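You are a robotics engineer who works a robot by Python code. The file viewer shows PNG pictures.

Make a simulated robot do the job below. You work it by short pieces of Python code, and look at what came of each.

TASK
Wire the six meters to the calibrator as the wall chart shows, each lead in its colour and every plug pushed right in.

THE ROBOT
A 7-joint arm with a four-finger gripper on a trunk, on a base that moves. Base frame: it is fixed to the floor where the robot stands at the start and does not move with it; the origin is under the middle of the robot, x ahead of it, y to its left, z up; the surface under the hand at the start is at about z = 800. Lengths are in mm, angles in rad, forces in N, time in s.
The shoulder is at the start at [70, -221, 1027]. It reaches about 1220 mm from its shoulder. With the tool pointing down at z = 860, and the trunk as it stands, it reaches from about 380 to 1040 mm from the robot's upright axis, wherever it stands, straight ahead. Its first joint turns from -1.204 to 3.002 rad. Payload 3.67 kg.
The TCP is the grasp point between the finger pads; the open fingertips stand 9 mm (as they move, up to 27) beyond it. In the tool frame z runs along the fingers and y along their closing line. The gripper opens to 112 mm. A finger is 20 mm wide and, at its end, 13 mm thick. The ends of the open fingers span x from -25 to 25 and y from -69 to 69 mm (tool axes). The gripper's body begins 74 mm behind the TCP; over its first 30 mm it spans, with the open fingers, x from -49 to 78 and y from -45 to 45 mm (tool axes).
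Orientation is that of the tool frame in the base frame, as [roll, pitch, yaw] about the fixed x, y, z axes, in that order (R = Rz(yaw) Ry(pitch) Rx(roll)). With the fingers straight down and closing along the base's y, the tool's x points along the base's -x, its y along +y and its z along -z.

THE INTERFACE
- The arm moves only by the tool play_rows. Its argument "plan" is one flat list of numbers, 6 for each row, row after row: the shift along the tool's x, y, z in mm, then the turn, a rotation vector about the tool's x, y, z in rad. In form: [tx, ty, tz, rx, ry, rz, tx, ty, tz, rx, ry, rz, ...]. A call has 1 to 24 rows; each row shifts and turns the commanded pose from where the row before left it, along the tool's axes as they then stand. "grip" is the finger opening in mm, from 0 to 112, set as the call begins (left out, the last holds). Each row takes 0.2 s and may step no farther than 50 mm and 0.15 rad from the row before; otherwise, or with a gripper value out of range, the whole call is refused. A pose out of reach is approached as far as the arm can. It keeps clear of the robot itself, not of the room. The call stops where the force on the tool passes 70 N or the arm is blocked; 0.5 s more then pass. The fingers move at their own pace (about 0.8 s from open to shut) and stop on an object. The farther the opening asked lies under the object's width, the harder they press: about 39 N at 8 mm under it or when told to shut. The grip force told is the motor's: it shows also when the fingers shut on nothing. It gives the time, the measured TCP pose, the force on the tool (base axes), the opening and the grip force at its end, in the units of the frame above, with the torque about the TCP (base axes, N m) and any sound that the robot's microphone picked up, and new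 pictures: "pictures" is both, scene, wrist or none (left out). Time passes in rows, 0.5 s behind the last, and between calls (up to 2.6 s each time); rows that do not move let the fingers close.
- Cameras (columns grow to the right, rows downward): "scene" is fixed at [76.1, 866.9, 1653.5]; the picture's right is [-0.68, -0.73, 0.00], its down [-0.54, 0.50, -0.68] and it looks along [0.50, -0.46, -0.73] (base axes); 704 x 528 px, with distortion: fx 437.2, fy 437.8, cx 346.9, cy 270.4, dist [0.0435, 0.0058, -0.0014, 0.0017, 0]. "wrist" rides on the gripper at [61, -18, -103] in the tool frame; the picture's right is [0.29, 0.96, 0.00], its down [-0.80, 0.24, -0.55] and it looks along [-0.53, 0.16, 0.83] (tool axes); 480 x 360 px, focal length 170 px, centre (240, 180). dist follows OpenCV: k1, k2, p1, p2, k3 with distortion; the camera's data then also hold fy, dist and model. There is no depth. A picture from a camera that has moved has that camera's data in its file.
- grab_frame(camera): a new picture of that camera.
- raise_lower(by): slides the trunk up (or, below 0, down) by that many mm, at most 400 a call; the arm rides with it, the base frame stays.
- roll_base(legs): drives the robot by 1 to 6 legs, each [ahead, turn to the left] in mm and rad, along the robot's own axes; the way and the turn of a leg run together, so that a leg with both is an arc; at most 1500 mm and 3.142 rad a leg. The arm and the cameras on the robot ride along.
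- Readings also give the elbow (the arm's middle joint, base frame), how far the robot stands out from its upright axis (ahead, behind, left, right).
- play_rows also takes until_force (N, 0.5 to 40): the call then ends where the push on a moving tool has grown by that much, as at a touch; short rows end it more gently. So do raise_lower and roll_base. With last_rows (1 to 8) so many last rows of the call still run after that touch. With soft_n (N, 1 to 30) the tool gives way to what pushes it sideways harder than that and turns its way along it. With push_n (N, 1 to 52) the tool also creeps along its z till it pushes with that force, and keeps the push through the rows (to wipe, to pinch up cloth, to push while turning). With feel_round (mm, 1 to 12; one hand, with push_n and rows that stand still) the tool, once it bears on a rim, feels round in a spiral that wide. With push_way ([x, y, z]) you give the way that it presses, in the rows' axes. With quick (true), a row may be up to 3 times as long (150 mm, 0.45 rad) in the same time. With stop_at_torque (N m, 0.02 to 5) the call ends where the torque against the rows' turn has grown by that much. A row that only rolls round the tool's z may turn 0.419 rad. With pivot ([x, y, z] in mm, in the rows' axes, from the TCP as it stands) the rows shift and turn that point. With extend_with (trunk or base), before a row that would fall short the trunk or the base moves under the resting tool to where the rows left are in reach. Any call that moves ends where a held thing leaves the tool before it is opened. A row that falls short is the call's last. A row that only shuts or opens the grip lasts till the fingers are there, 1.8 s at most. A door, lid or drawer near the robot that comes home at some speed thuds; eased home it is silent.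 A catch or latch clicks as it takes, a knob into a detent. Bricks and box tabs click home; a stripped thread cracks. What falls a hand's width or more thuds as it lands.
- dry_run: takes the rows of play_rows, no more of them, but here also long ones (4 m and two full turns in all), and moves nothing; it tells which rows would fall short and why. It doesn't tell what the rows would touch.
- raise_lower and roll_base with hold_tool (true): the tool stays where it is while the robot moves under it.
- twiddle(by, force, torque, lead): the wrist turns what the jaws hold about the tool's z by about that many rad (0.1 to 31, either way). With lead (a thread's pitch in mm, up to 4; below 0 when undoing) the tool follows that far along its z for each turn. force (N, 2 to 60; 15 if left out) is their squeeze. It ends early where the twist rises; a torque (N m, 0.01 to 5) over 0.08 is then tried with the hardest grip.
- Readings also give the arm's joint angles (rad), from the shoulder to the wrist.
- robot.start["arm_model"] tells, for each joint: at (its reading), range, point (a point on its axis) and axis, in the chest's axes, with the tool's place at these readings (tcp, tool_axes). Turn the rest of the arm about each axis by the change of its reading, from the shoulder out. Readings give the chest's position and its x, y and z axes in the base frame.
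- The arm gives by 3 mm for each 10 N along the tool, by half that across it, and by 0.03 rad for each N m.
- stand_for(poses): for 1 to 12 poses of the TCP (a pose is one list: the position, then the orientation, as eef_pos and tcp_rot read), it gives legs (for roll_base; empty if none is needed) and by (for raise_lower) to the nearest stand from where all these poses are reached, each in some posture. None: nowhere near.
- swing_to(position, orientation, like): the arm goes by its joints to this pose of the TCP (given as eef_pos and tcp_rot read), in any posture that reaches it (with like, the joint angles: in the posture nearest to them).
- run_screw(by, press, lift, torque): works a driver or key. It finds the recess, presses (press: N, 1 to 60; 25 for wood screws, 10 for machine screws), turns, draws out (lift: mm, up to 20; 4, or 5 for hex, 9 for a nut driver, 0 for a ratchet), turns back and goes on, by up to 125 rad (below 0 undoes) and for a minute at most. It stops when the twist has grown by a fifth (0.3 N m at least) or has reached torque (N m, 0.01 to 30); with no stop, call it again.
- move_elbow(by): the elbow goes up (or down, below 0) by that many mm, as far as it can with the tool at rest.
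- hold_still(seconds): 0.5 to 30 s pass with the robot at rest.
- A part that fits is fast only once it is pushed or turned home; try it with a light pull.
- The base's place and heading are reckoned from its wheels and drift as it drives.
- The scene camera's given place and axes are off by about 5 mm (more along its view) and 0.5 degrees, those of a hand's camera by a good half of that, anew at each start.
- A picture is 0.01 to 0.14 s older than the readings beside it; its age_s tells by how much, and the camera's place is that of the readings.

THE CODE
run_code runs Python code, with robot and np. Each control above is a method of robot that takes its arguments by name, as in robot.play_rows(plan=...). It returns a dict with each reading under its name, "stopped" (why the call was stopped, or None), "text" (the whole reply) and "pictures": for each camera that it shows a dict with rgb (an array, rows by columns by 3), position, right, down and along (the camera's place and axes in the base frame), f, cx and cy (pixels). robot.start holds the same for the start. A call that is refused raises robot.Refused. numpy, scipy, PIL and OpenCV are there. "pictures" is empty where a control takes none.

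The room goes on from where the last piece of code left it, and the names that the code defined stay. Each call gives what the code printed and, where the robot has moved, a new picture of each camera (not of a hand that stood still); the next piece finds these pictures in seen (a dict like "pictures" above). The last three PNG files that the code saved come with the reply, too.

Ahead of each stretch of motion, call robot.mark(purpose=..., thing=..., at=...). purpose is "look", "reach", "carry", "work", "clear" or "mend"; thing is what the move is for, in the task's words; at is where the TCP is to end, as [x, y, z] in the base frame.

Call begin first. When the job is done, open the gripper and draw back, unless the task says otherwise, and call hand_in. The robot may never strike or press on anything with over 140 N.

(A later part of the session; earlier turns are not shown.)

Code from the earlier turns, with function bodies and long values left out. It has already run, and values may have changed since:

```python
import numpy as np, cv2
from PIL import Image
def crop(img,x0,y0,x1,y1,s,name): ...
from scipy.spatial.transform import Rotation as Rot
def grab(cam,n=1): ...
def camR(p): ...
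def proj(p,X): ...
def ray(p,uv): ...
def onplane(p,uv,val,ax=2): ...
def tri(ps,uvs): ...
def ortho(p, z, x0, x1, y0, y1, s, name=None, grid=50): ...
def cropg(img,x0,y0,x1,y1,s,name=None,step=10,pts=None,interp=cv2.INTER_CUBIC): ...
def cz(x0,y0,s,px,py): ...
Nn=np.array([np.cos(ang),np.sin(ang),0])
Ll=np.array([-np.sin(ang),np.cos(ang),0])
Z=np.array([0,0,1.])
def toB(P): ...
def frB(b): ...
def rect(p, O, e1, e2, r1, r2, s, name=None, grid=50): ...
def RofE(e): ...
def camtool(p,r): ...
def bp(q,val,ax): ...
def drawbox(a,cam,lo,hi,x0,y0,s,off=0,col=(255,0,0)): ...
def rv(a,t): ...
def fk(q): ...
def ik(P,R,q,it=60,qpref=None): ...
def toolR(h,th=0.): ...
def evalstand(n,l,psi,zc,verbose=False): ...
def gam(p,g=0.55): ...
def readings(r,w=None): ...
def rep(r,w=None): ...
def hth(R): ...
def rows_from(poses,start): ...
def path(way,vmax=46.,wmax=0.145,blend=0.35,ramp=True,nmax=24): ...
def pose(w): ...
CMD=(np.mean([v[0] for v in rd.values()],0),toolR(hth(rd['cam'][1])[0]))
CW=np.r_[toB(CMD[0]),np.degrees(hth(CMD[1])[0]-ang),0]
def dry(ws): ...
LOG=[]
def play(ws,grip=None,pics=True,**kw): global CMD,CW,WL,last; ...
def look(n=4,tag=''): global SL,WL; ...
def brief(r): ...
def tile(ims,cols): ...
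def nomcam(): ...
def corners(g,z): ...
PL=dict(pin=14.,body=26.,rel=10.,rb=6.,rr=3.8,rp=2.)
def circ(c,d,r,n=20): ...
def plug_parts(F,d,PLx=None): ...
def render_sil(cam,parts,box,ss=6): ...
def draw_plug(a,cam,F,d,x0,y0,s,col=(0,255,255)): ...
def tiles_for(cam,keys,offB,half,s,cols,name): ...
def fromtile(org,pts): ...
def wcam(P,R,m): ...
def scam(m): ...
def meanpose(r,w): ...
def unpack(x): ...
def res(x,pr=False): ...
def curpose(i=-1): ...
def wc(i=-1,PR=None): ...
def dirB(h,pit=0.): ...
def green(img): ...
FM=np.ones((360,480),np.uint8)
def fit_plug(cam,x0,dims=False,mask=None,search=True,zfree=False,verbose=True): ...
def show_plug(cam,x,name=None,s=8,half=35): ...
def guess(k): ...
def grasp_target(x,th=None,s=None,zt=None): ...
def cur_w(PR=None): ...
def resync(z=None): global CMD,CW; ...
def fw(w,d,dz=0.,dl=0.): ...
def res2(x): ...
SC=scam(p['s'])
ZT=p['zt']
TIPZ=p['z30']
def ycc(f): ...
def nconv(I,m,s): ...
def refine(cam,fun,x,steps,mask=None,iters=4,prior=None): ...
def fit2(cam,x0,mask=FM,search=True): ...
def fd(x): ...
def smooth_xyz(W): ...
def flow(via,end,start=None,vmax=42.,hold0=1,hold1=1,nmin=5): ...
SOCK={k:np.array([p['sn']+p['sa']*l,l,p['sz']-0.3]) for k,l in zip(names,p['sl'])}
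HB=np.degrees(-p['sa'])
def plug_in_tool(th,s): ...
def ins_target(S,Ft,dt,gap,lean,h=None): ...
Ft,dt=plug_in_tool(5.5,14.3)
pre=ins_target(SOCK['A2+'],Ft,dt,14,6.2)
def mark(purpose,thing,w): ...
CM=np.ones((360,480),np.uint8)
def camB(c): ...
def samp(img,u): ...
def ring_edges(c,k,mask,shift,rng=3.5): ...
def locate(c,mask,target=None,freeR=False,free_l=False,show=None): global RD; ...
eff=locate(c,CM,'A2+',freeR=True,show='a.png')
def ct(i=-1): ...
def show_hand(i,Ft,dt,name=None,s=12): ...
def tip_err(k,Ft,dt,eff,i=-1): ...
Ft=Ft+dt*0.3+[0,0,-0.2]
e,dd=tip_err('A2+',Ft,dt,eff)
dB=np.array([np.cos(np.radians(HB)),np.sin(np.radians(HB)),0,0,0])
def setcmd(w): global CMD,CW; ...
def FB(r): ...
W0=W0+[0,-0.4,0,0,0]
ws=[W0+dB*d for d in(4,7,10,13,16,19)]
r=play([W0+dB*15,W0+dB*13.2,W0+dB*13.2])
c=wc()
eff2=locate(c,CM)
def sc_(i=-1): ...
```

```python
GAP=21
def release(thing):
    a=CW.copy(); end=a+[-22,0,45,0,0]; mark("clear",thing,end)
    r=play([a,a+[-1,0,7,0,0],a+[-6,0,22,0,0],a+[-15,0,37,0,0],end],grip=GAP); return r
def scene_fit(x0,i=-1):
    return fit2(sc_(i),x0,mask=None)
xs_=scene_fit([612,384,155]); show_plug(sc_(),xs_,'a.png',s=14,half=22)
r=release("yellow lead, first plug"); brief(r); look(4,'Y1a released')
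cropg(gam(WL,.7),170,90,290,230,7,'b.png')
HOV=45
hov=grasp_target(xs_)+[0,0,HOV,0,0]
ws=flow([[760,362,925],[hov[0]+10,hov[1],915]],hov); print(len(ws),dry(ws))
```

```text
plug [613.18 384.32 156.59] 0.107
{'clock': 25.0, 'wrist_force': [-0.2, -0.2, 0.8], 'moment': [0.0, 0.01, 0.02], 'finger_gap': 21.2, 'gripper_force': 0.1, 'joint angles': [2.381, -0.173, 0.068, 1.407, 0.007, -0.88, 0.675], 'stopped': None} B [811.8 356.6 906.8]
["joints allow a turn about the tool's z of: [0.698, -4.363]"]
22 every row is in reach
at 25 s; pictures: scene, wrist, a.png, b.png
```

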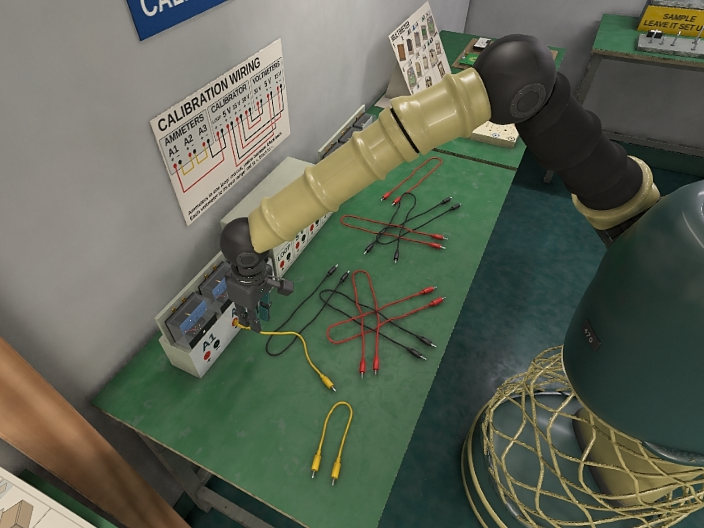

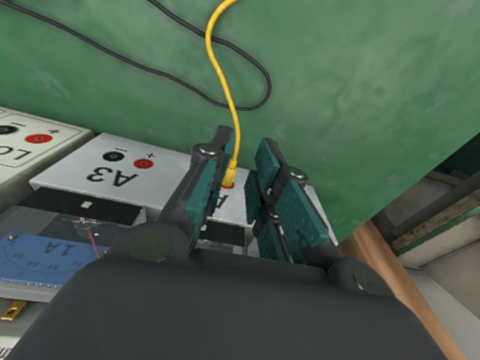

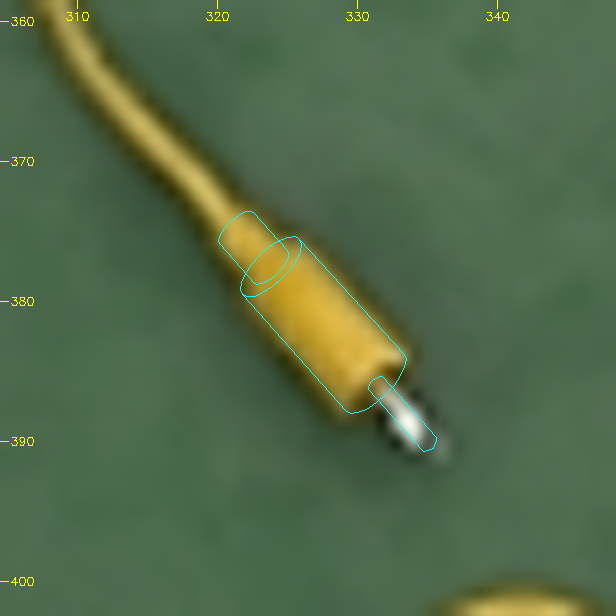

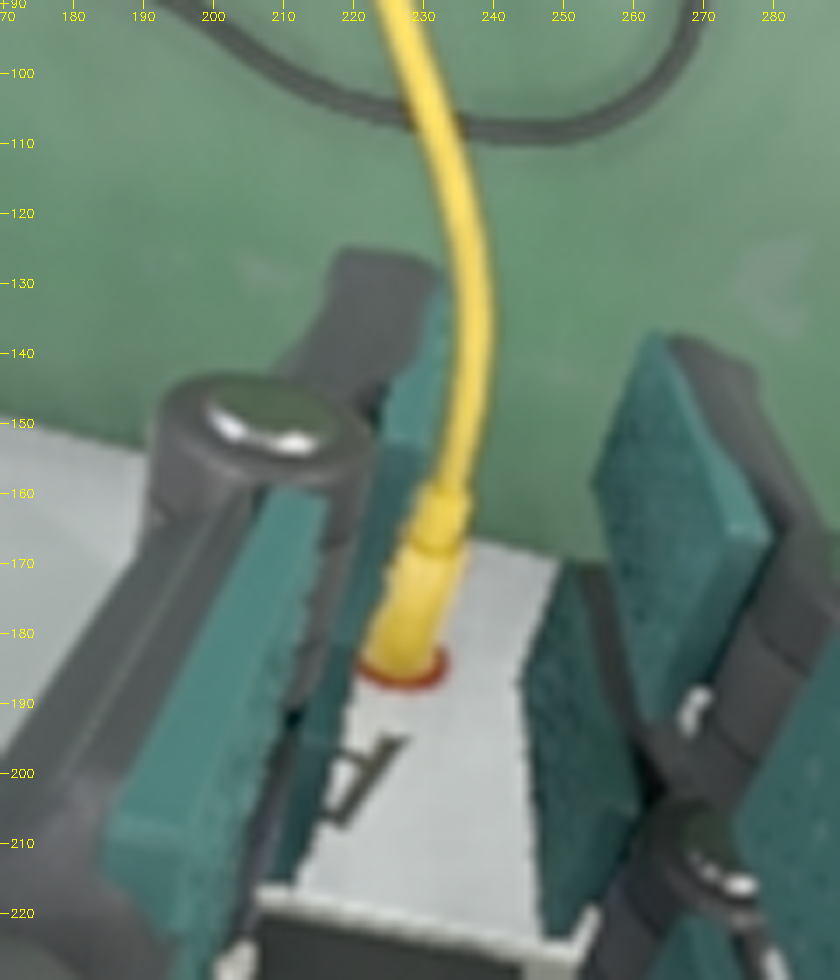

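```python
FM=cv2.erode(FM,np.ones((3,3),np.uint8))
def reach(xs,thing,via=None,hov_h=45,grip=29,th=None):
    hov=grasp_target(xs,th=th)+[0,0,hov_h,0,0]
    if via is None:
        a=CW[:3]; v=hov[:3]-a; L=np.linalg.norm(v[:2]); via=[[a[0]-45,a[1]+v[1]*0.12,925],[hov[0]-v[0]*min(.15,25/L),hov[1]-v[1]*min(.15,25/L),920]]
    ws=flow(via,hov); t=dry(ws[:24]) if len(ws)<=24 else dry(ws[1::2] if len(ws)%2==0 else ws[::2])
    if 'every row is in reach' not in t: print(t); return None
    mark("reach",thing,hov-[0,0,hov_h,0,0]); r=play(ws,grip=grip); brief(r); look(4,thing+' hover')
    c=wc(); x=fit2(c,xs); a=show_plug(c,x,None,s=7,half=60)
    g=grasp_target(x,th=th); Pg,Rg=pose(g)
    for sy in(-1,1):
        for xa,xb in((-25,-5),(5,25)):
            Q=np.array([[xa,sy*6,27],[xb,sy*6,27],[xb,sy*(grip/2+13),27],[xa,sy*(grip/2+13),27]])@Rg.T+Pg
            u=proj(c,frB([x[0],x[1],ZT+6])-dirB(x[2])*13); x0,y0=max(0,int(u[0])-60),max(0,int(u[1])-60)
            cv2.polylines(a,[np.round((proj(c,Q)-[x0,y0]+.5)*7).astype(np.int32)],True,(255,0,255),1)
    Image.fromarray(a).save('a.png'); print('corr',(g-cur_w()).round(1))
    return x
xp=reach(xs_,"yellow lead, second plug")
```

```text
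{'clock': 29.7, 'wrist_force': [0.0, 0.9, -0.1], 'moment': [0.01, 0.04, -0.03], 'finger_gap': 29.2, 'gripper_force': 0.1, 'joint angles': [2.267, 0.25, 0.712, 1.676, -0.719, -0.984, -1.389], 'stopped': None} B [651.9 366.7 874.1]
["joints allow a turn about the tool's z of: [2.967, -1.92]"]
plug [612.3  385.27 156.08] 0.05
corr [ -1.6   1.4 -45.1  -0.8   0.1]
at 30 s; pictures: scene, wrist, a.png
```

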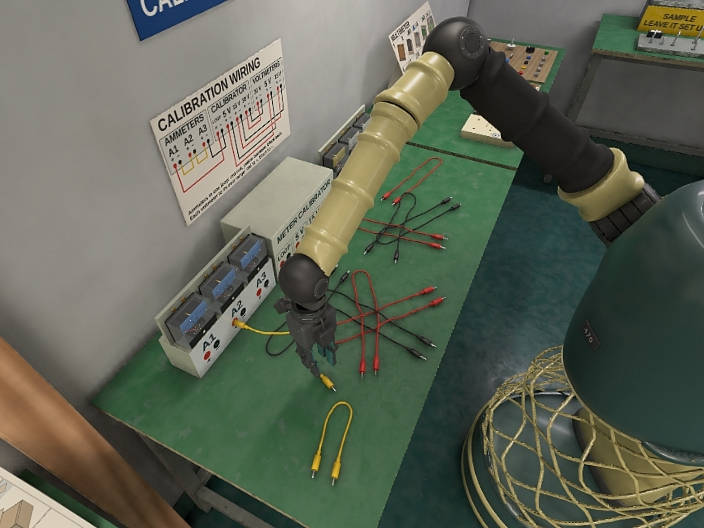

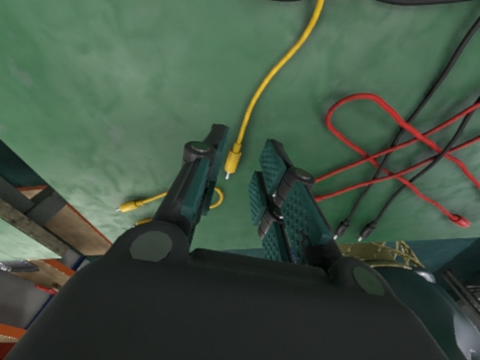

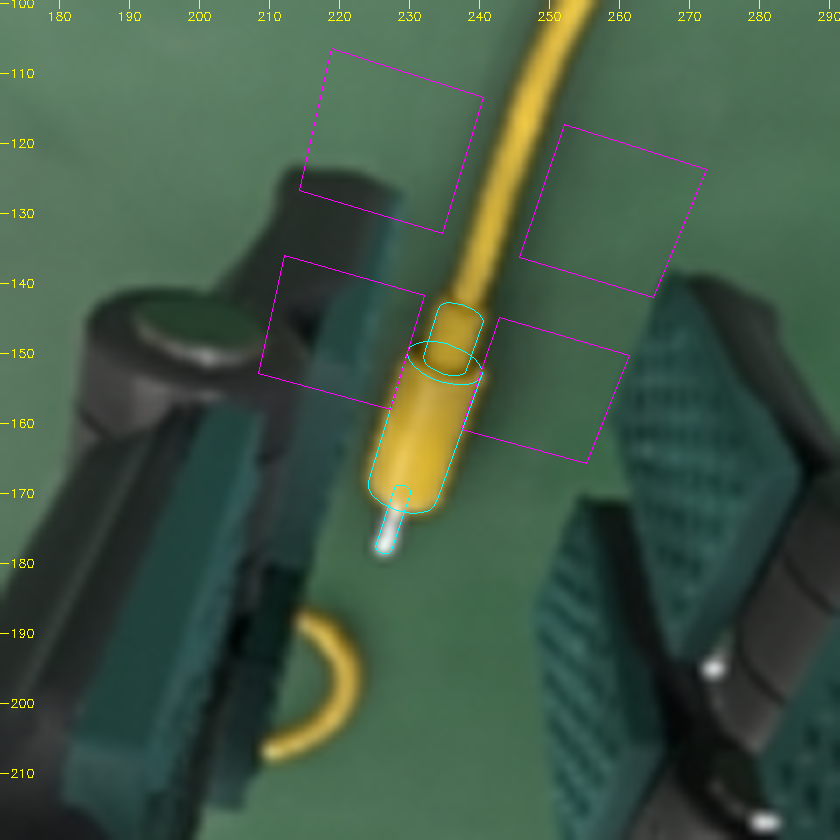

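```python
ZOFF=0.0
def descend(x,th=None,s=None,sweep=0.,side=0.):
    off=CW-cur_w(); off[2]=ZOFF; off[4]=0
    g=grasp_target(x,th=th,s=s)+off; a=CW.copy(); H=a[2]-g[2]; ws=[]
    g1=fw(g,sweep,0,side)
    for f,u in((.86,.35),(.6,.8),(.33,1),(.14,1),(.04,1),(0,1)):
        w=a+(g1-a)*u; w[2]=g[2]+H*f; ws.append(w)
    if sweep or side: ws+=[g1+(g-g1)*t for t in(.3,.7,1)]
    r=play(ws); print('down F',FB(r),'z',toB(r['eef_pos'])[2].round(1),'cmd',g.round(1)); return r
def close(thing,x):
    global Ft,dt
    look(3,thing+' down'); c=wc(); x2=fit2(c,x,search=False); a1=show_plug(c,x2,None,s=9,half=33)
    P,R=curpose(); w=cur_w(); h=np.radians(w[3]); th=np.radians(w[4])
    s=(x2[0]-w[0])*np.cos(h)+(x2[1]-w[1])*np.sin(h)-(25*np.cos(th)+TIPZ*np.sin(th))
    s+=(w[2]-(ZT+25*np.sin(th)+TIPZ*np.cos(th)))*-0.85   # the tips are on the bench, so a height error is reading noise
    print('s',round(s,2),'lat',round(-(x2[0]-w[0])*np.sin(h)+(x2[1]-w[1])*np.cos(h),2),'dh',round(x2[2]-w[3],1))
    r=play([CW],grip=3); print('closed',r['finger_gap'],r['gripper_force'],FB(r)); look(3,thing+' closed')
    Ft,dt=plug_in_tool(w[4],s+0.3); Ft=Ft+[0,0,-0.2]
    Image.fromarray(tile([a1,show_hand(-1,Ft,dt,s=9)],2)).save('a.png'); return s
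r=descend(xp)
if 0.3<r['wrist_force'][2]<7: s=close("yellow lead, second plug",xp)
```

```text
down F (array([-1. , -0.8,  3.3]), array([ 0.01, -0.14, -0.01])) z 830.6 cmd [649.6 369.2 828.8 155.8   5.5]
plug [612.36 385.27 156.25] 0.045
s 13.53 lat 1.15 dh 0.5
closed 12.2 33.9 (array([-0.3,  0.4,  0.9]), array([ 0.02, -0.05, -0.01]))
at 32 s; pictures: scene, wrist, a.png
```

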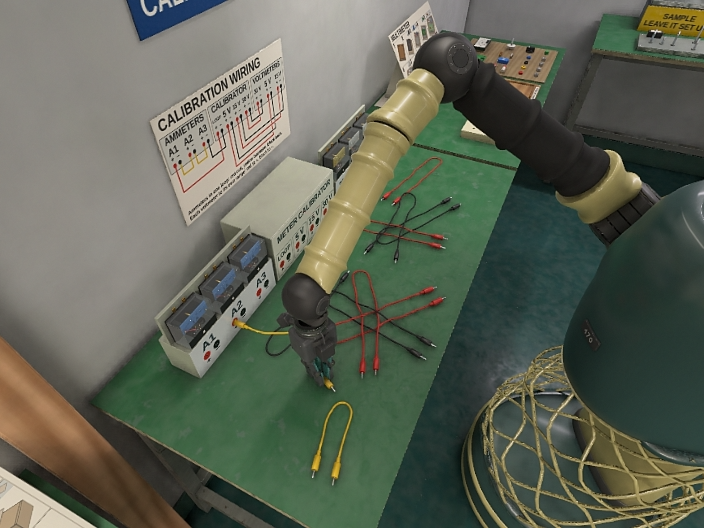

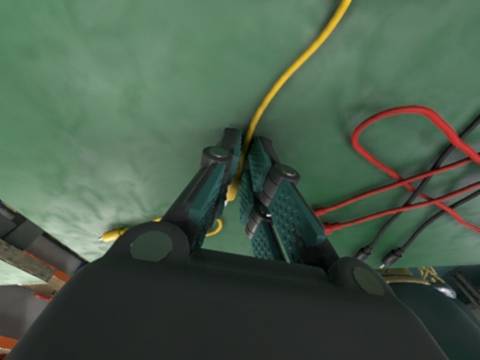

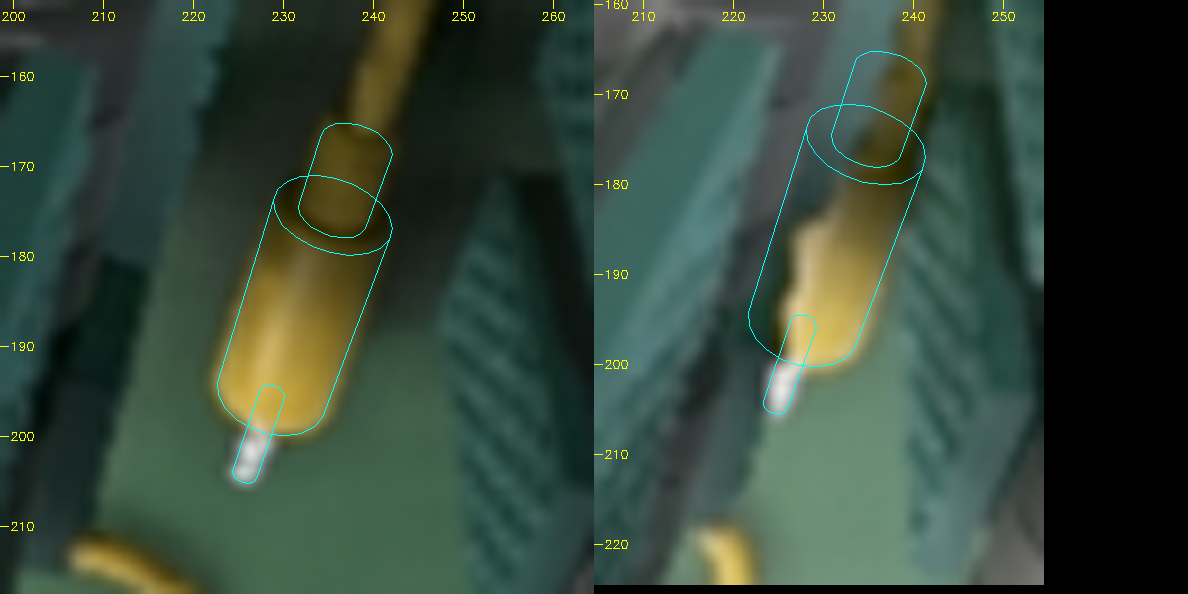

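```python
LEAN=6.3
def carry(k,thing,via=None,hend=0.,zc=905,gap=13,lean=None,h0=None):
    global pre
    pre=ins_target(SOCK[k],Ft,dt,gap,LEAN if lean is None else lean); pre[3]+=hend; a=CW.copy()
    if via is None:
        v=pre[:3]-a[:3]; via=[[a[0]+v[0]*.05,a[1]+v[1]*.05,zc],[pre[0]-55,pre[1]-v[1]*0.12,zc]]
    ws=flow(via,pre); t=dry(ws) if len(ws)<=24 else dry(ws[1::2] if len(ws)%2==0 else ws[::2])
    if 'every row is in reach' not in t: print(t); return None
    mark("carry",thing+" to "+k,pre); r=play(ws); brief(r); return measure(k,thing)
def measure(k,thing):
    look(5,thing+' pre'); c=wc(); eff=locate(c,CM,k); e,dd=tip_err(k,Ft,dt,eff); print('tip err',e.round(2),'dir',dd.round(3))
    cb=dict(c); cb['position']=c['position']+frB(eff)
    a=cropg(gam(WL,.7),205,160,255,225,12,pts=proj(cb,frB(SOCK[k]))); draw_plug(a,ct(),Ft,dt,205,160,12); Image.fromarray(a).save('a.png')
    return e
Ft=Ft+dt*0.4
e=carry('A1-',"yellow lead, second plug",zc=895)
```

```text
{'clock': 36.9, 'wrist_force': [-0.2, -0.1, -0.1], 'moment': [0.0, 0.0, -0.01], 'finger_gap': 12.2, 'gripper_force': 34.3, 'joint angles': [2.269, -0.244, 0.073, 1.278, 0.031, -0.894, 0.73], 'stopped': None} B [808.2 422.6 862.2]
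["joints allow a turn about the tool's z of: [0.524, -4.363]"]
rings {'A1-': 25, 'A2+': 31, 'A2-': 48, 'A3+': 48, 'A3-': 22} shift [ 0.92  0.64 -0.45] eff [ 0.79  0.7  -0.59] sd [0.46 0.44 0.4 ] dR 0.04 rot [ 0.8  1.1 -0.1] dl [ 0.01 -0.06  0.18 -0.5   0.14] rms 0.43
tip err [11.83 -0.15  1.16] dir [1.    0.005 0.015]
at 37 s; pictures: scene, wrist, a.png
```

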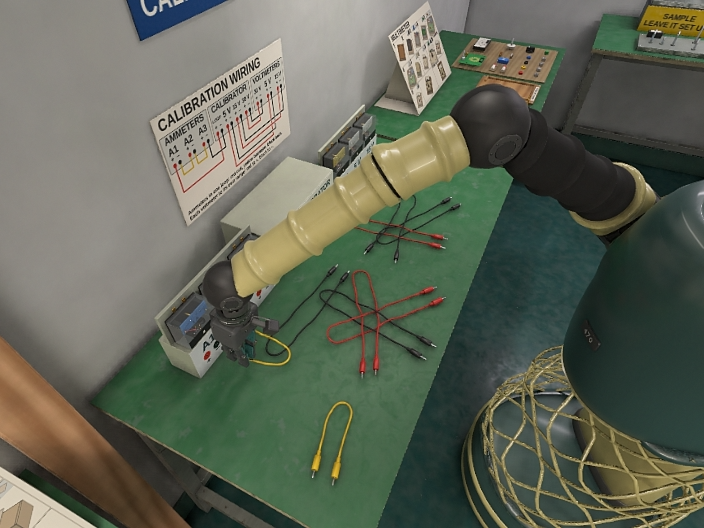

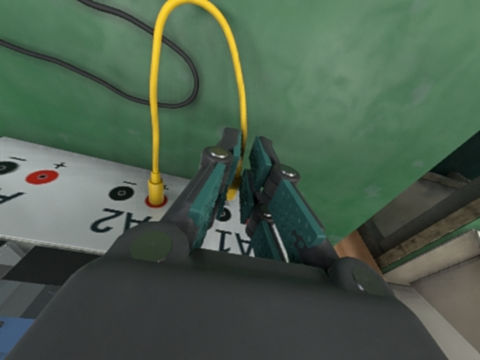

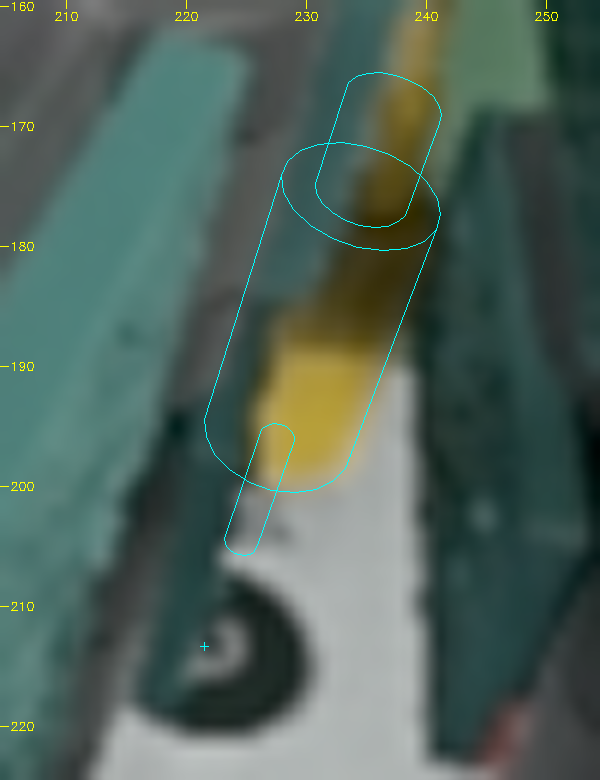

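```python
BIAS=np.array([0,-0.2,0.4,0,0]); DONE={}
def insert(k,thing,e,depth=19.,uf=22.):
    global W0
    W0=CW+np.r_[e,0,0]+BIAS; mark("work",thing+" into "+k,W0+dB*14)
    r=play([W0+dB*d for d in(-8,-3,1.5,6,10.5,15,depth)],until_force=uf)
    snap='snap' in r['text']; print('push',FB(r),'heard',[l for l in r['text'].split('\n') if 'heard' in l])
    look(3,thing+' in'); w=cur_w(); print('depth',(w-W0).round(1))
    if r['stopped']: setcmd(W0+dB*(w-W0)[0])
    return snap,r
def pull(k,thing,r):
    F=-FB(r)[0][0]; d=(CW-W0)[0]; d0=d-F/3.6
    r=play([W0+dB*(d0+0.6),W0+dB*(d0-1.2),W0+dB*(d0-1.2)]); print('pull',FB(r),[l for l in r['text'].split('\n') if 'heard' in l])
    look(3,thing+' pull'); c=wc(); eff=locate(c,CM,k); e,dd=tip_err(k,Ft,dt,eff); print('seated',e.round(2))
    Image.fromarray(tile([show_hand(-2,Ft,dt,s=9),show_hand(-1,Ft,dt,s=9)],2)).save('a.png')
    DONE[k]=e; return r,e
def scene_map(name='b.png',l=(650,-600),s=1.5,i=-1): rect(sc_(i),Z*(ZT+4),Ll,Nn,l,(420,900),s,name)
T="yellow lead, second plug"
snap,r=insert('A1-',T,e)
if snap: pull('A1-',T,r)
scene_map(l=(650,100),s=2)
```

```text
push (array([-14.9,  -0.2,   1.5]), array([ 0.01,  0.25, -0.05])) heard ['heard: snap']
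depth [15.9 -0.3  0.6 -0.1 -0.8]
pull (array([ 0.3,  1.1, -2.2]), array([0.04, 0.13, 0.05])) []
rings {'A2+': 31, 'A2-': 48, 'A3+': 48} shift [ 0.08  0.01 -1.64] eff [-0.05  0.01 -1.77] sd [0.57 0.48 0.58] dR 0.04 rot [ 0.5  1.2 -0.5] dl [-0.07  0.26 -0.15] rms 0.41
seated [-14.69   0.18   0.02]
at 39 s; pictures: scene, wrist, a.png, b.png
```

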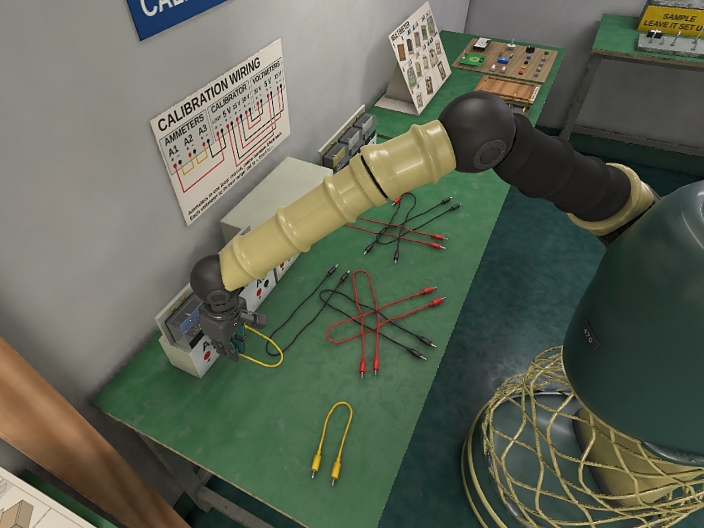

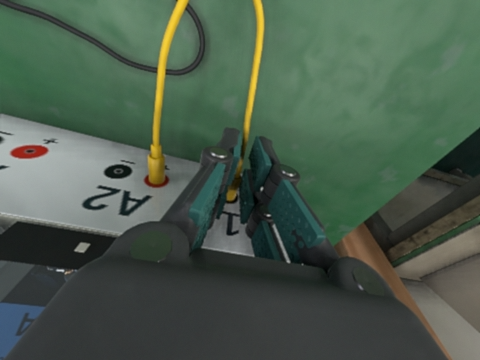

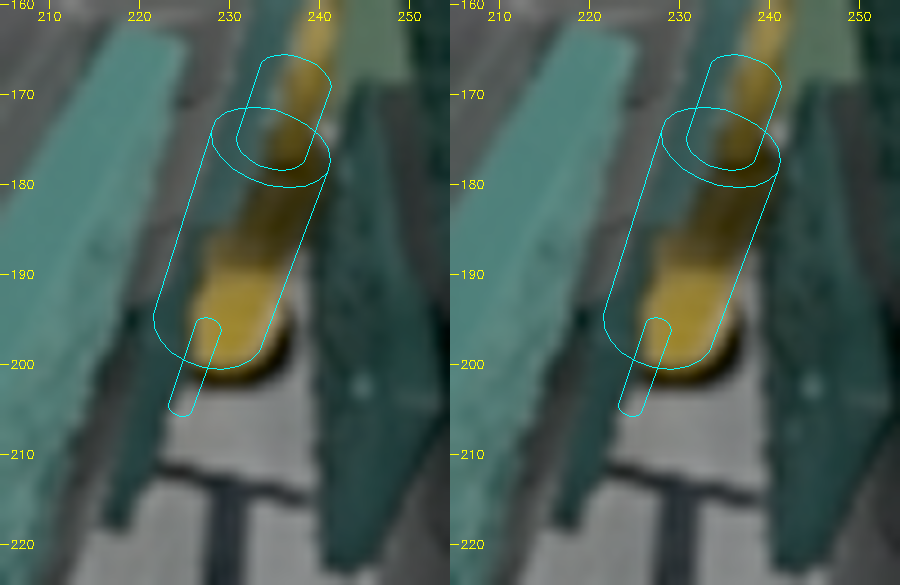

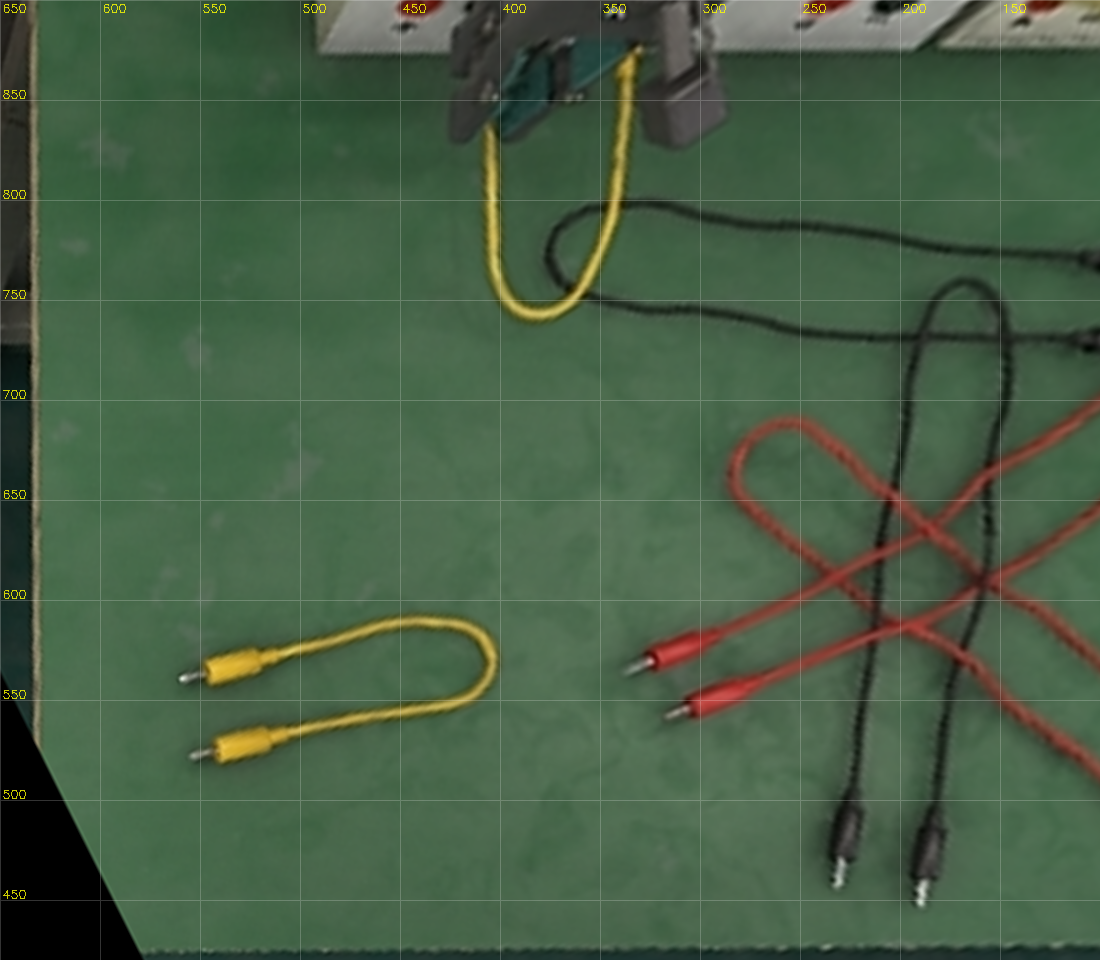

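```python
r=play([CW-dB*1.1,CW-dB*1.1]); print('pull',FB(r),toB(r['eef_pos'])-W0[:3])
def pull(k,thing,r):
    F=-FB(r)[0][0]; d=(CW-W0)[0]; d0=d-F/3.6
    r=play([W0+dB*(d0),W0+dB*(d0-1.9),W0+dB*(d0-1.9)]); print('pull',FB(r),[l for l in r['text'].split('\n') if 'heard' in l])
    look(3,thing+' pull'); c=wc(); eff=locate(c,CM,k); e,dd=tip_err(k,Ft,dt,eff); print('seated',e.round(2))
    Image.fromarray(tile([show_hand(-2,Ft,dt,s=9),show_hand(-1,Ft,dt,s=9)],2)).save('c.png')
    DONE[k]=e; return r,e
xs_=scene_fit([565,547,101])
if FB(r)[0][0]>1.5:
    release(T); look(3,'released'); cropg(gam(WL,.7),120,90,290,230,5,'b.png')
    T="second yellow lead, first plug"; xp=reach(xs_,T)
```

```text
pull (array([ 5.4,  3.1, -2.4]), array([0.09, 0.03, 0.13])) [16.37900203 -1.59769822  0.7246815 ]
plug [563.55 547.13 104.22] 0.099
{'clock': 46.2, 'wrist_force': [-1.0, 0.3, 0.0], 'moment': [0.01, -0.01, 0.0], 'finger_gap': 29.4, 'gripper_force': 0.1, 'joint angles': [2.344, -0.106, 0.618, 1.552, -0.4, -0.827, -0.522], 'stopped': None} B [574.4 506.8 874.4]
["joints allow a turn about the tool's z of: [1.047, -2.967]"]
plug [563.23 548.39 104.62] 0.049
corr [  0.2   1.8 -45.9   0.5  -0. ]
at 46 s; pictures: scene, wrist, b.png, a.png
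```

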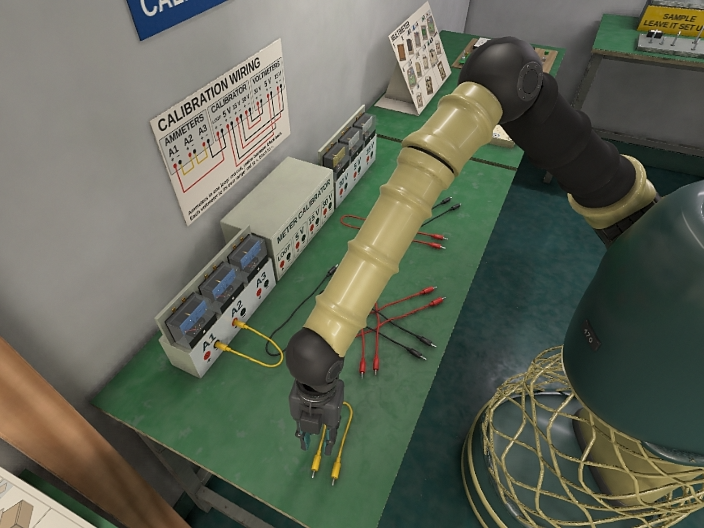

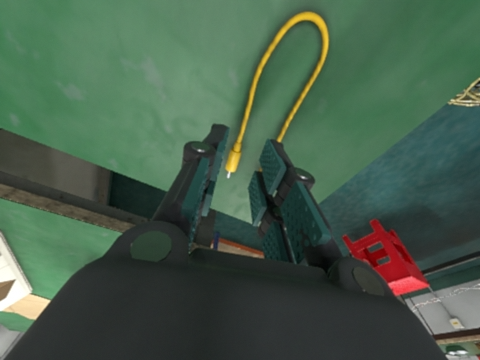

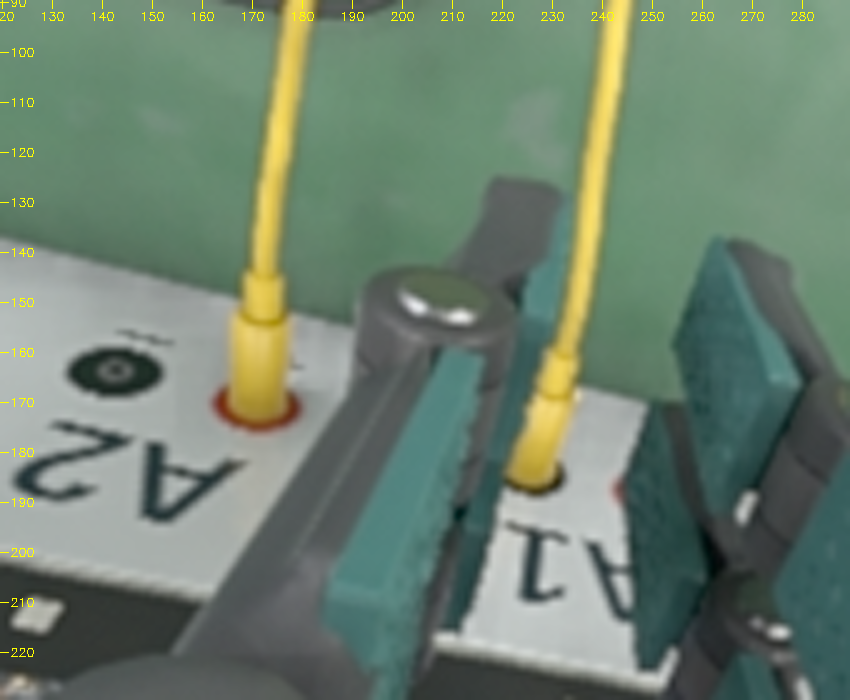

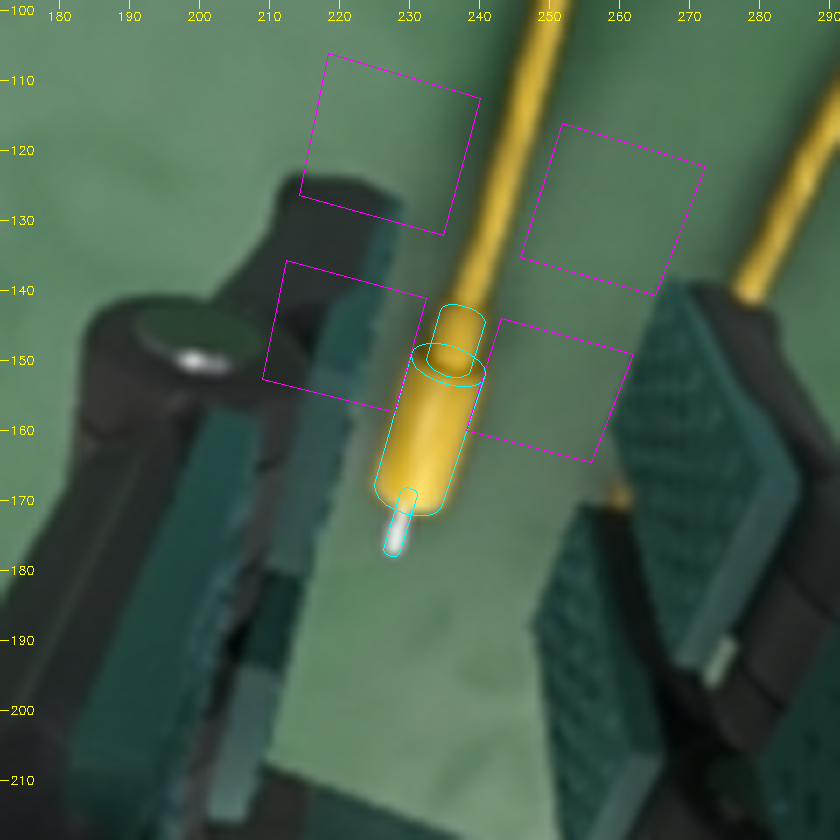

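```python
def close(thing,x):
    global Ft,dt
    look(3,thing+' down'); c=wc(); x2=fit2(c,x,search=False); a1=show_plug(c,x2,None,s=9,half=33)
    P,R=curpose(); w=cur_w(); h=np.radians(w[3]); th=np.radians(w[4])
    s=(x2[0]-w[0])*np.cos(h)+(x2[1]-w[1])*np.sin(h)-(25*np.cos(th)+TIPZ*np.sin(th))
    s+=(w[2]-(ZT+25*np.sin(th)+TIPZ*np.cos(th)))*-0.85
    print('s',round(s,2),'lat',round(-(x2[0]-w[0])*np.sin(h)+(x2[1]-w[1])*np.cos(h),2),'dh',round(x2[2]-w[3],1))
    if not 12.3<s<16.5: Image.fromarray(a1).save('c.png'); print('NOT closing'); return None
    r=play([CW],grip=3); print('closed',r['finger_gap'],r['gripper_force'],FB(r)); look(3,thing+' closed')
    Ft,dt=plug_in_tool(w[4],s+0.5); Ft=Ft+[0,0,-0.2]
    Image.fromarray(tile([a1,show_hand(-1,Ft,dt,s=9)],2)).save('c.png')
    return s if 11<r['finger_gap']<13.3 else None
def pick(x,thing,**kw):
    r=descend(x,**kw)
    if not 0.3<r['wrist_force'][2]<7.5: print('odd touch'); look(3,'odd'); return None
    return close(thing,x)
s=pick(xp,T)
if s: e=carry('A3+',T,via=[[580,497,895],[650,335,905],[755,268,895]])
scene_map(l=(650,0),s=2)
```

```text
down F (array([ 0.7, -0.1,  1.7]), array([-0.04, -0.03,  0.03])) z 829.1 cmd [573.9 508.7 828.8 104.7   5.5]
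plug [562.79 546.38 104.62] 0.064
s 11.97 lat 1.42 dh 0.0
NOT closing
at 48 s; pictures: scene, wrist, c.png, b.png
```

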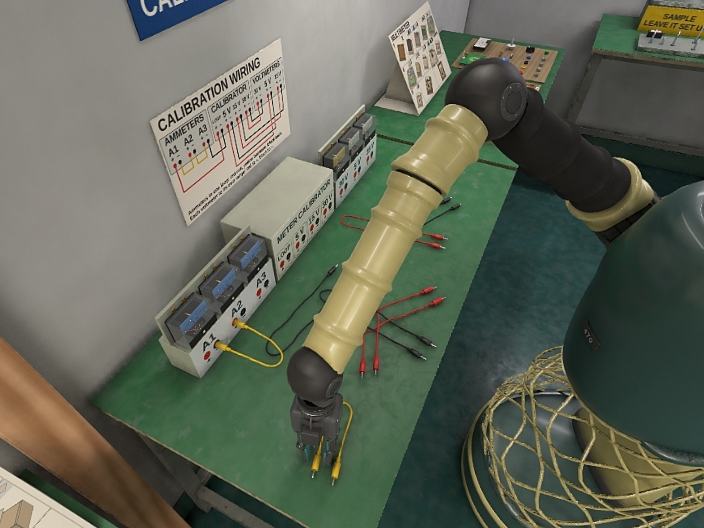

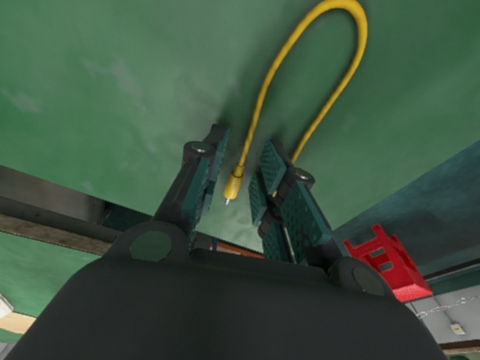

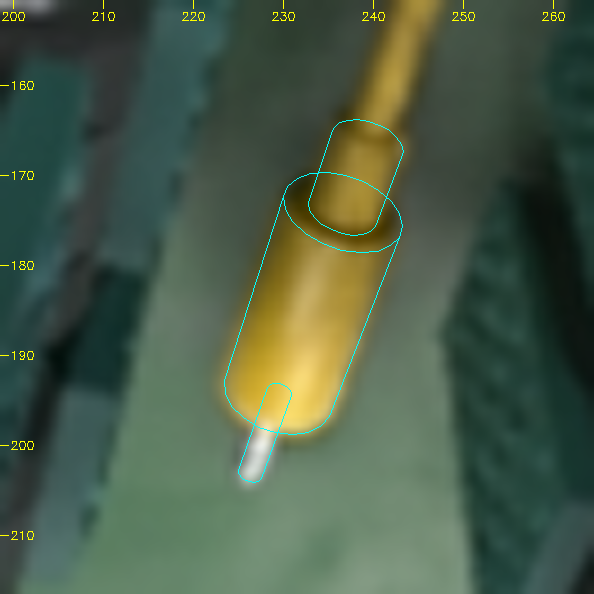

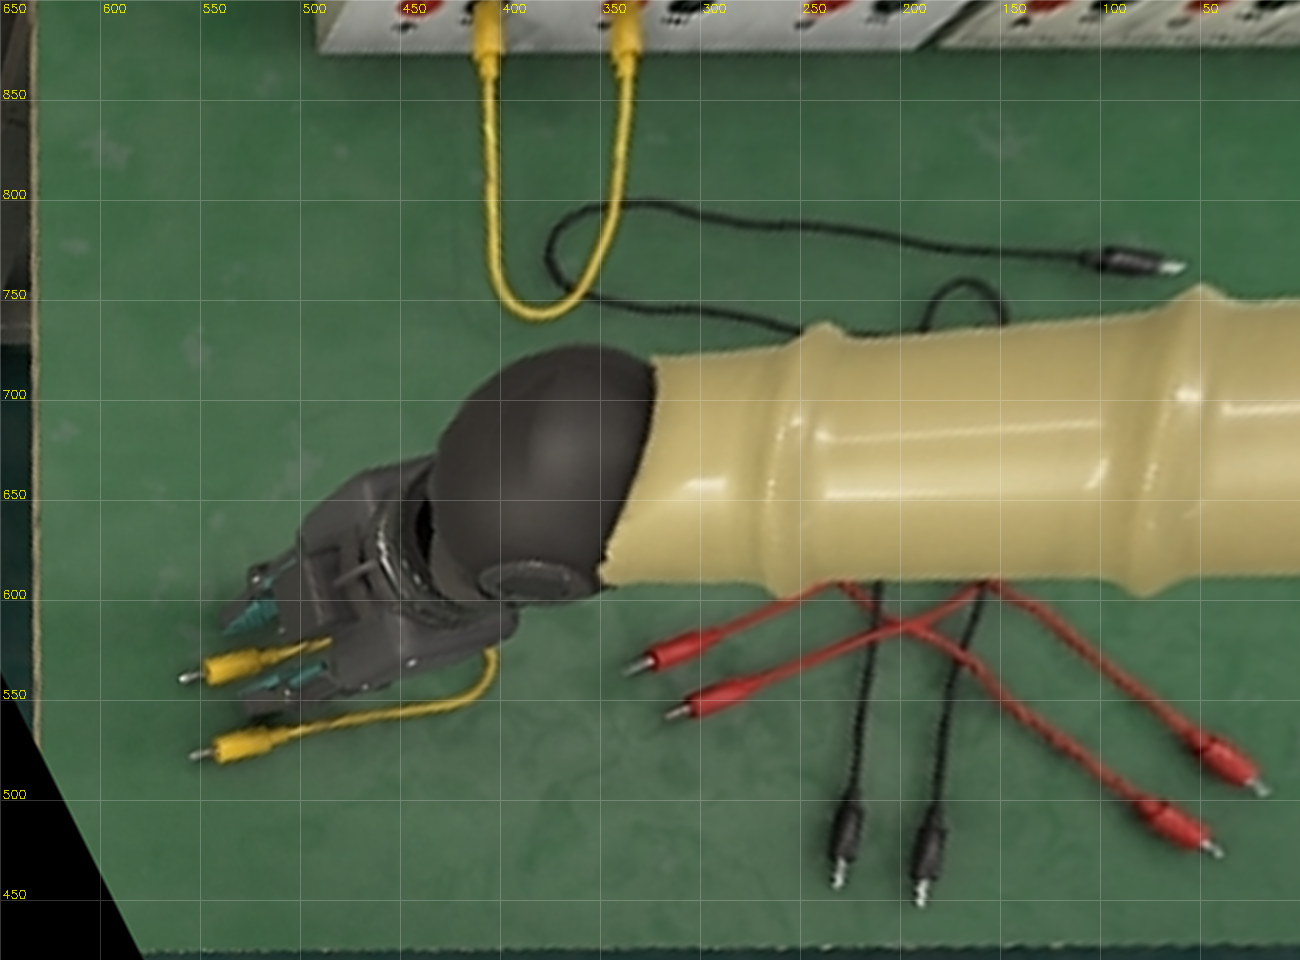

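```python
def curpose(i=-1,zfix=None):
    L=LOG[i]; rd=readings(L['r'],L['W'])
    P=np.mean([v[0] for v in rd.values()],0); R=Rot.from_matrix(np.array([v[1] for v in rd.values()])).mean().as_matrix()
    if np.linalg.norm(L['r']['wrist_force'])<2.0 and not L['r']['stopped']: P[2]=0.4*P[2]+0.6*(L['CW'][2]+0.2)
    return P,R
print([(L['tag'][-8:],round(np.mean([v[0][2] for v in readings(L['r'],L['W']).values()])-L['CW'][2],1)) for L in LOG])
r=play([fw(CW,-1.7,0,0.8)]); s=close(T,xp)
if s: e=carry('A3+',T,via=[[580,497,895],[650,335,905],[755,268,895]])
scene_map(l=(650,0),s=2)
```

```text
[('1a hover', np.float64(-0.0)), ('Y1a down', np.float64(10.3)), ('le touch', np.float64(5.0)), ('1a ready', np.float64(0.9)), ('a closed', np.float64(-0.3)), ('Y1a pre', np.float64(0.6)), ('Y1a in1', np.float64(0.8)), ('Y1a in2', np.float64(1.4)), ('Y1a pull', np.float64(1.0)), ('released', np.float64(-0.3)), ('ug hover', np.float64(0.1)), ('lug down', np.float64(1.1)), ('g closed', np.float64(0.1)), ('plug pre', np.float64(-0.4)), (' plug in', np.float64(0.6)), ('lug pull', np.float64(0.6)), ('released', np.float64(0.1)), ('ug hover', np.float64(0.9)), ('lug down', np.float64(0.9))]
plug [562.84 547.02 104.87] 0.055
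s 13.35 lat 0.47 dh 0.3
closed 12.7 33.1 (array([ 0.4, -0. ,  0.3]), array([ 0.01, -0.04,  0.  ]))
{'clock': 52.5, 'wrist_force': [-0.2, -0.2, -1.1], 'moment': [0.0, 0.01, -0.02], 'finger_gap': 12.7, 'gripper_force': 33.3, 'joint angles': [2.423, -0.12, -0.009, 1.616, 0.045, -0.712, 0.555], 'stopped': None} B [809.9 256.7 864.5]
["joints allow a turn about the tool's z of: [0.873, -4.363]"]
rings {'A1-': 20, 'A3+': 25, 'L+': 48, 'L-': 48, 'C5+': 39} shift [ 0.77  0.6  -0.92] eff [ 0.64  0.78 -1.06] sd [0.28 0.52 0.29] dR 0.03 rot [-1.1  0.9  1.5] dl [ 0.09 -0.09 -0.36  0.38 -0.03] rms 0.33
tip err [11.69  0.58  0.  ] dir [1.    0.005 0.017]
at 53 s; pictures: scene, wrist, c.png, a.png, b.png
```

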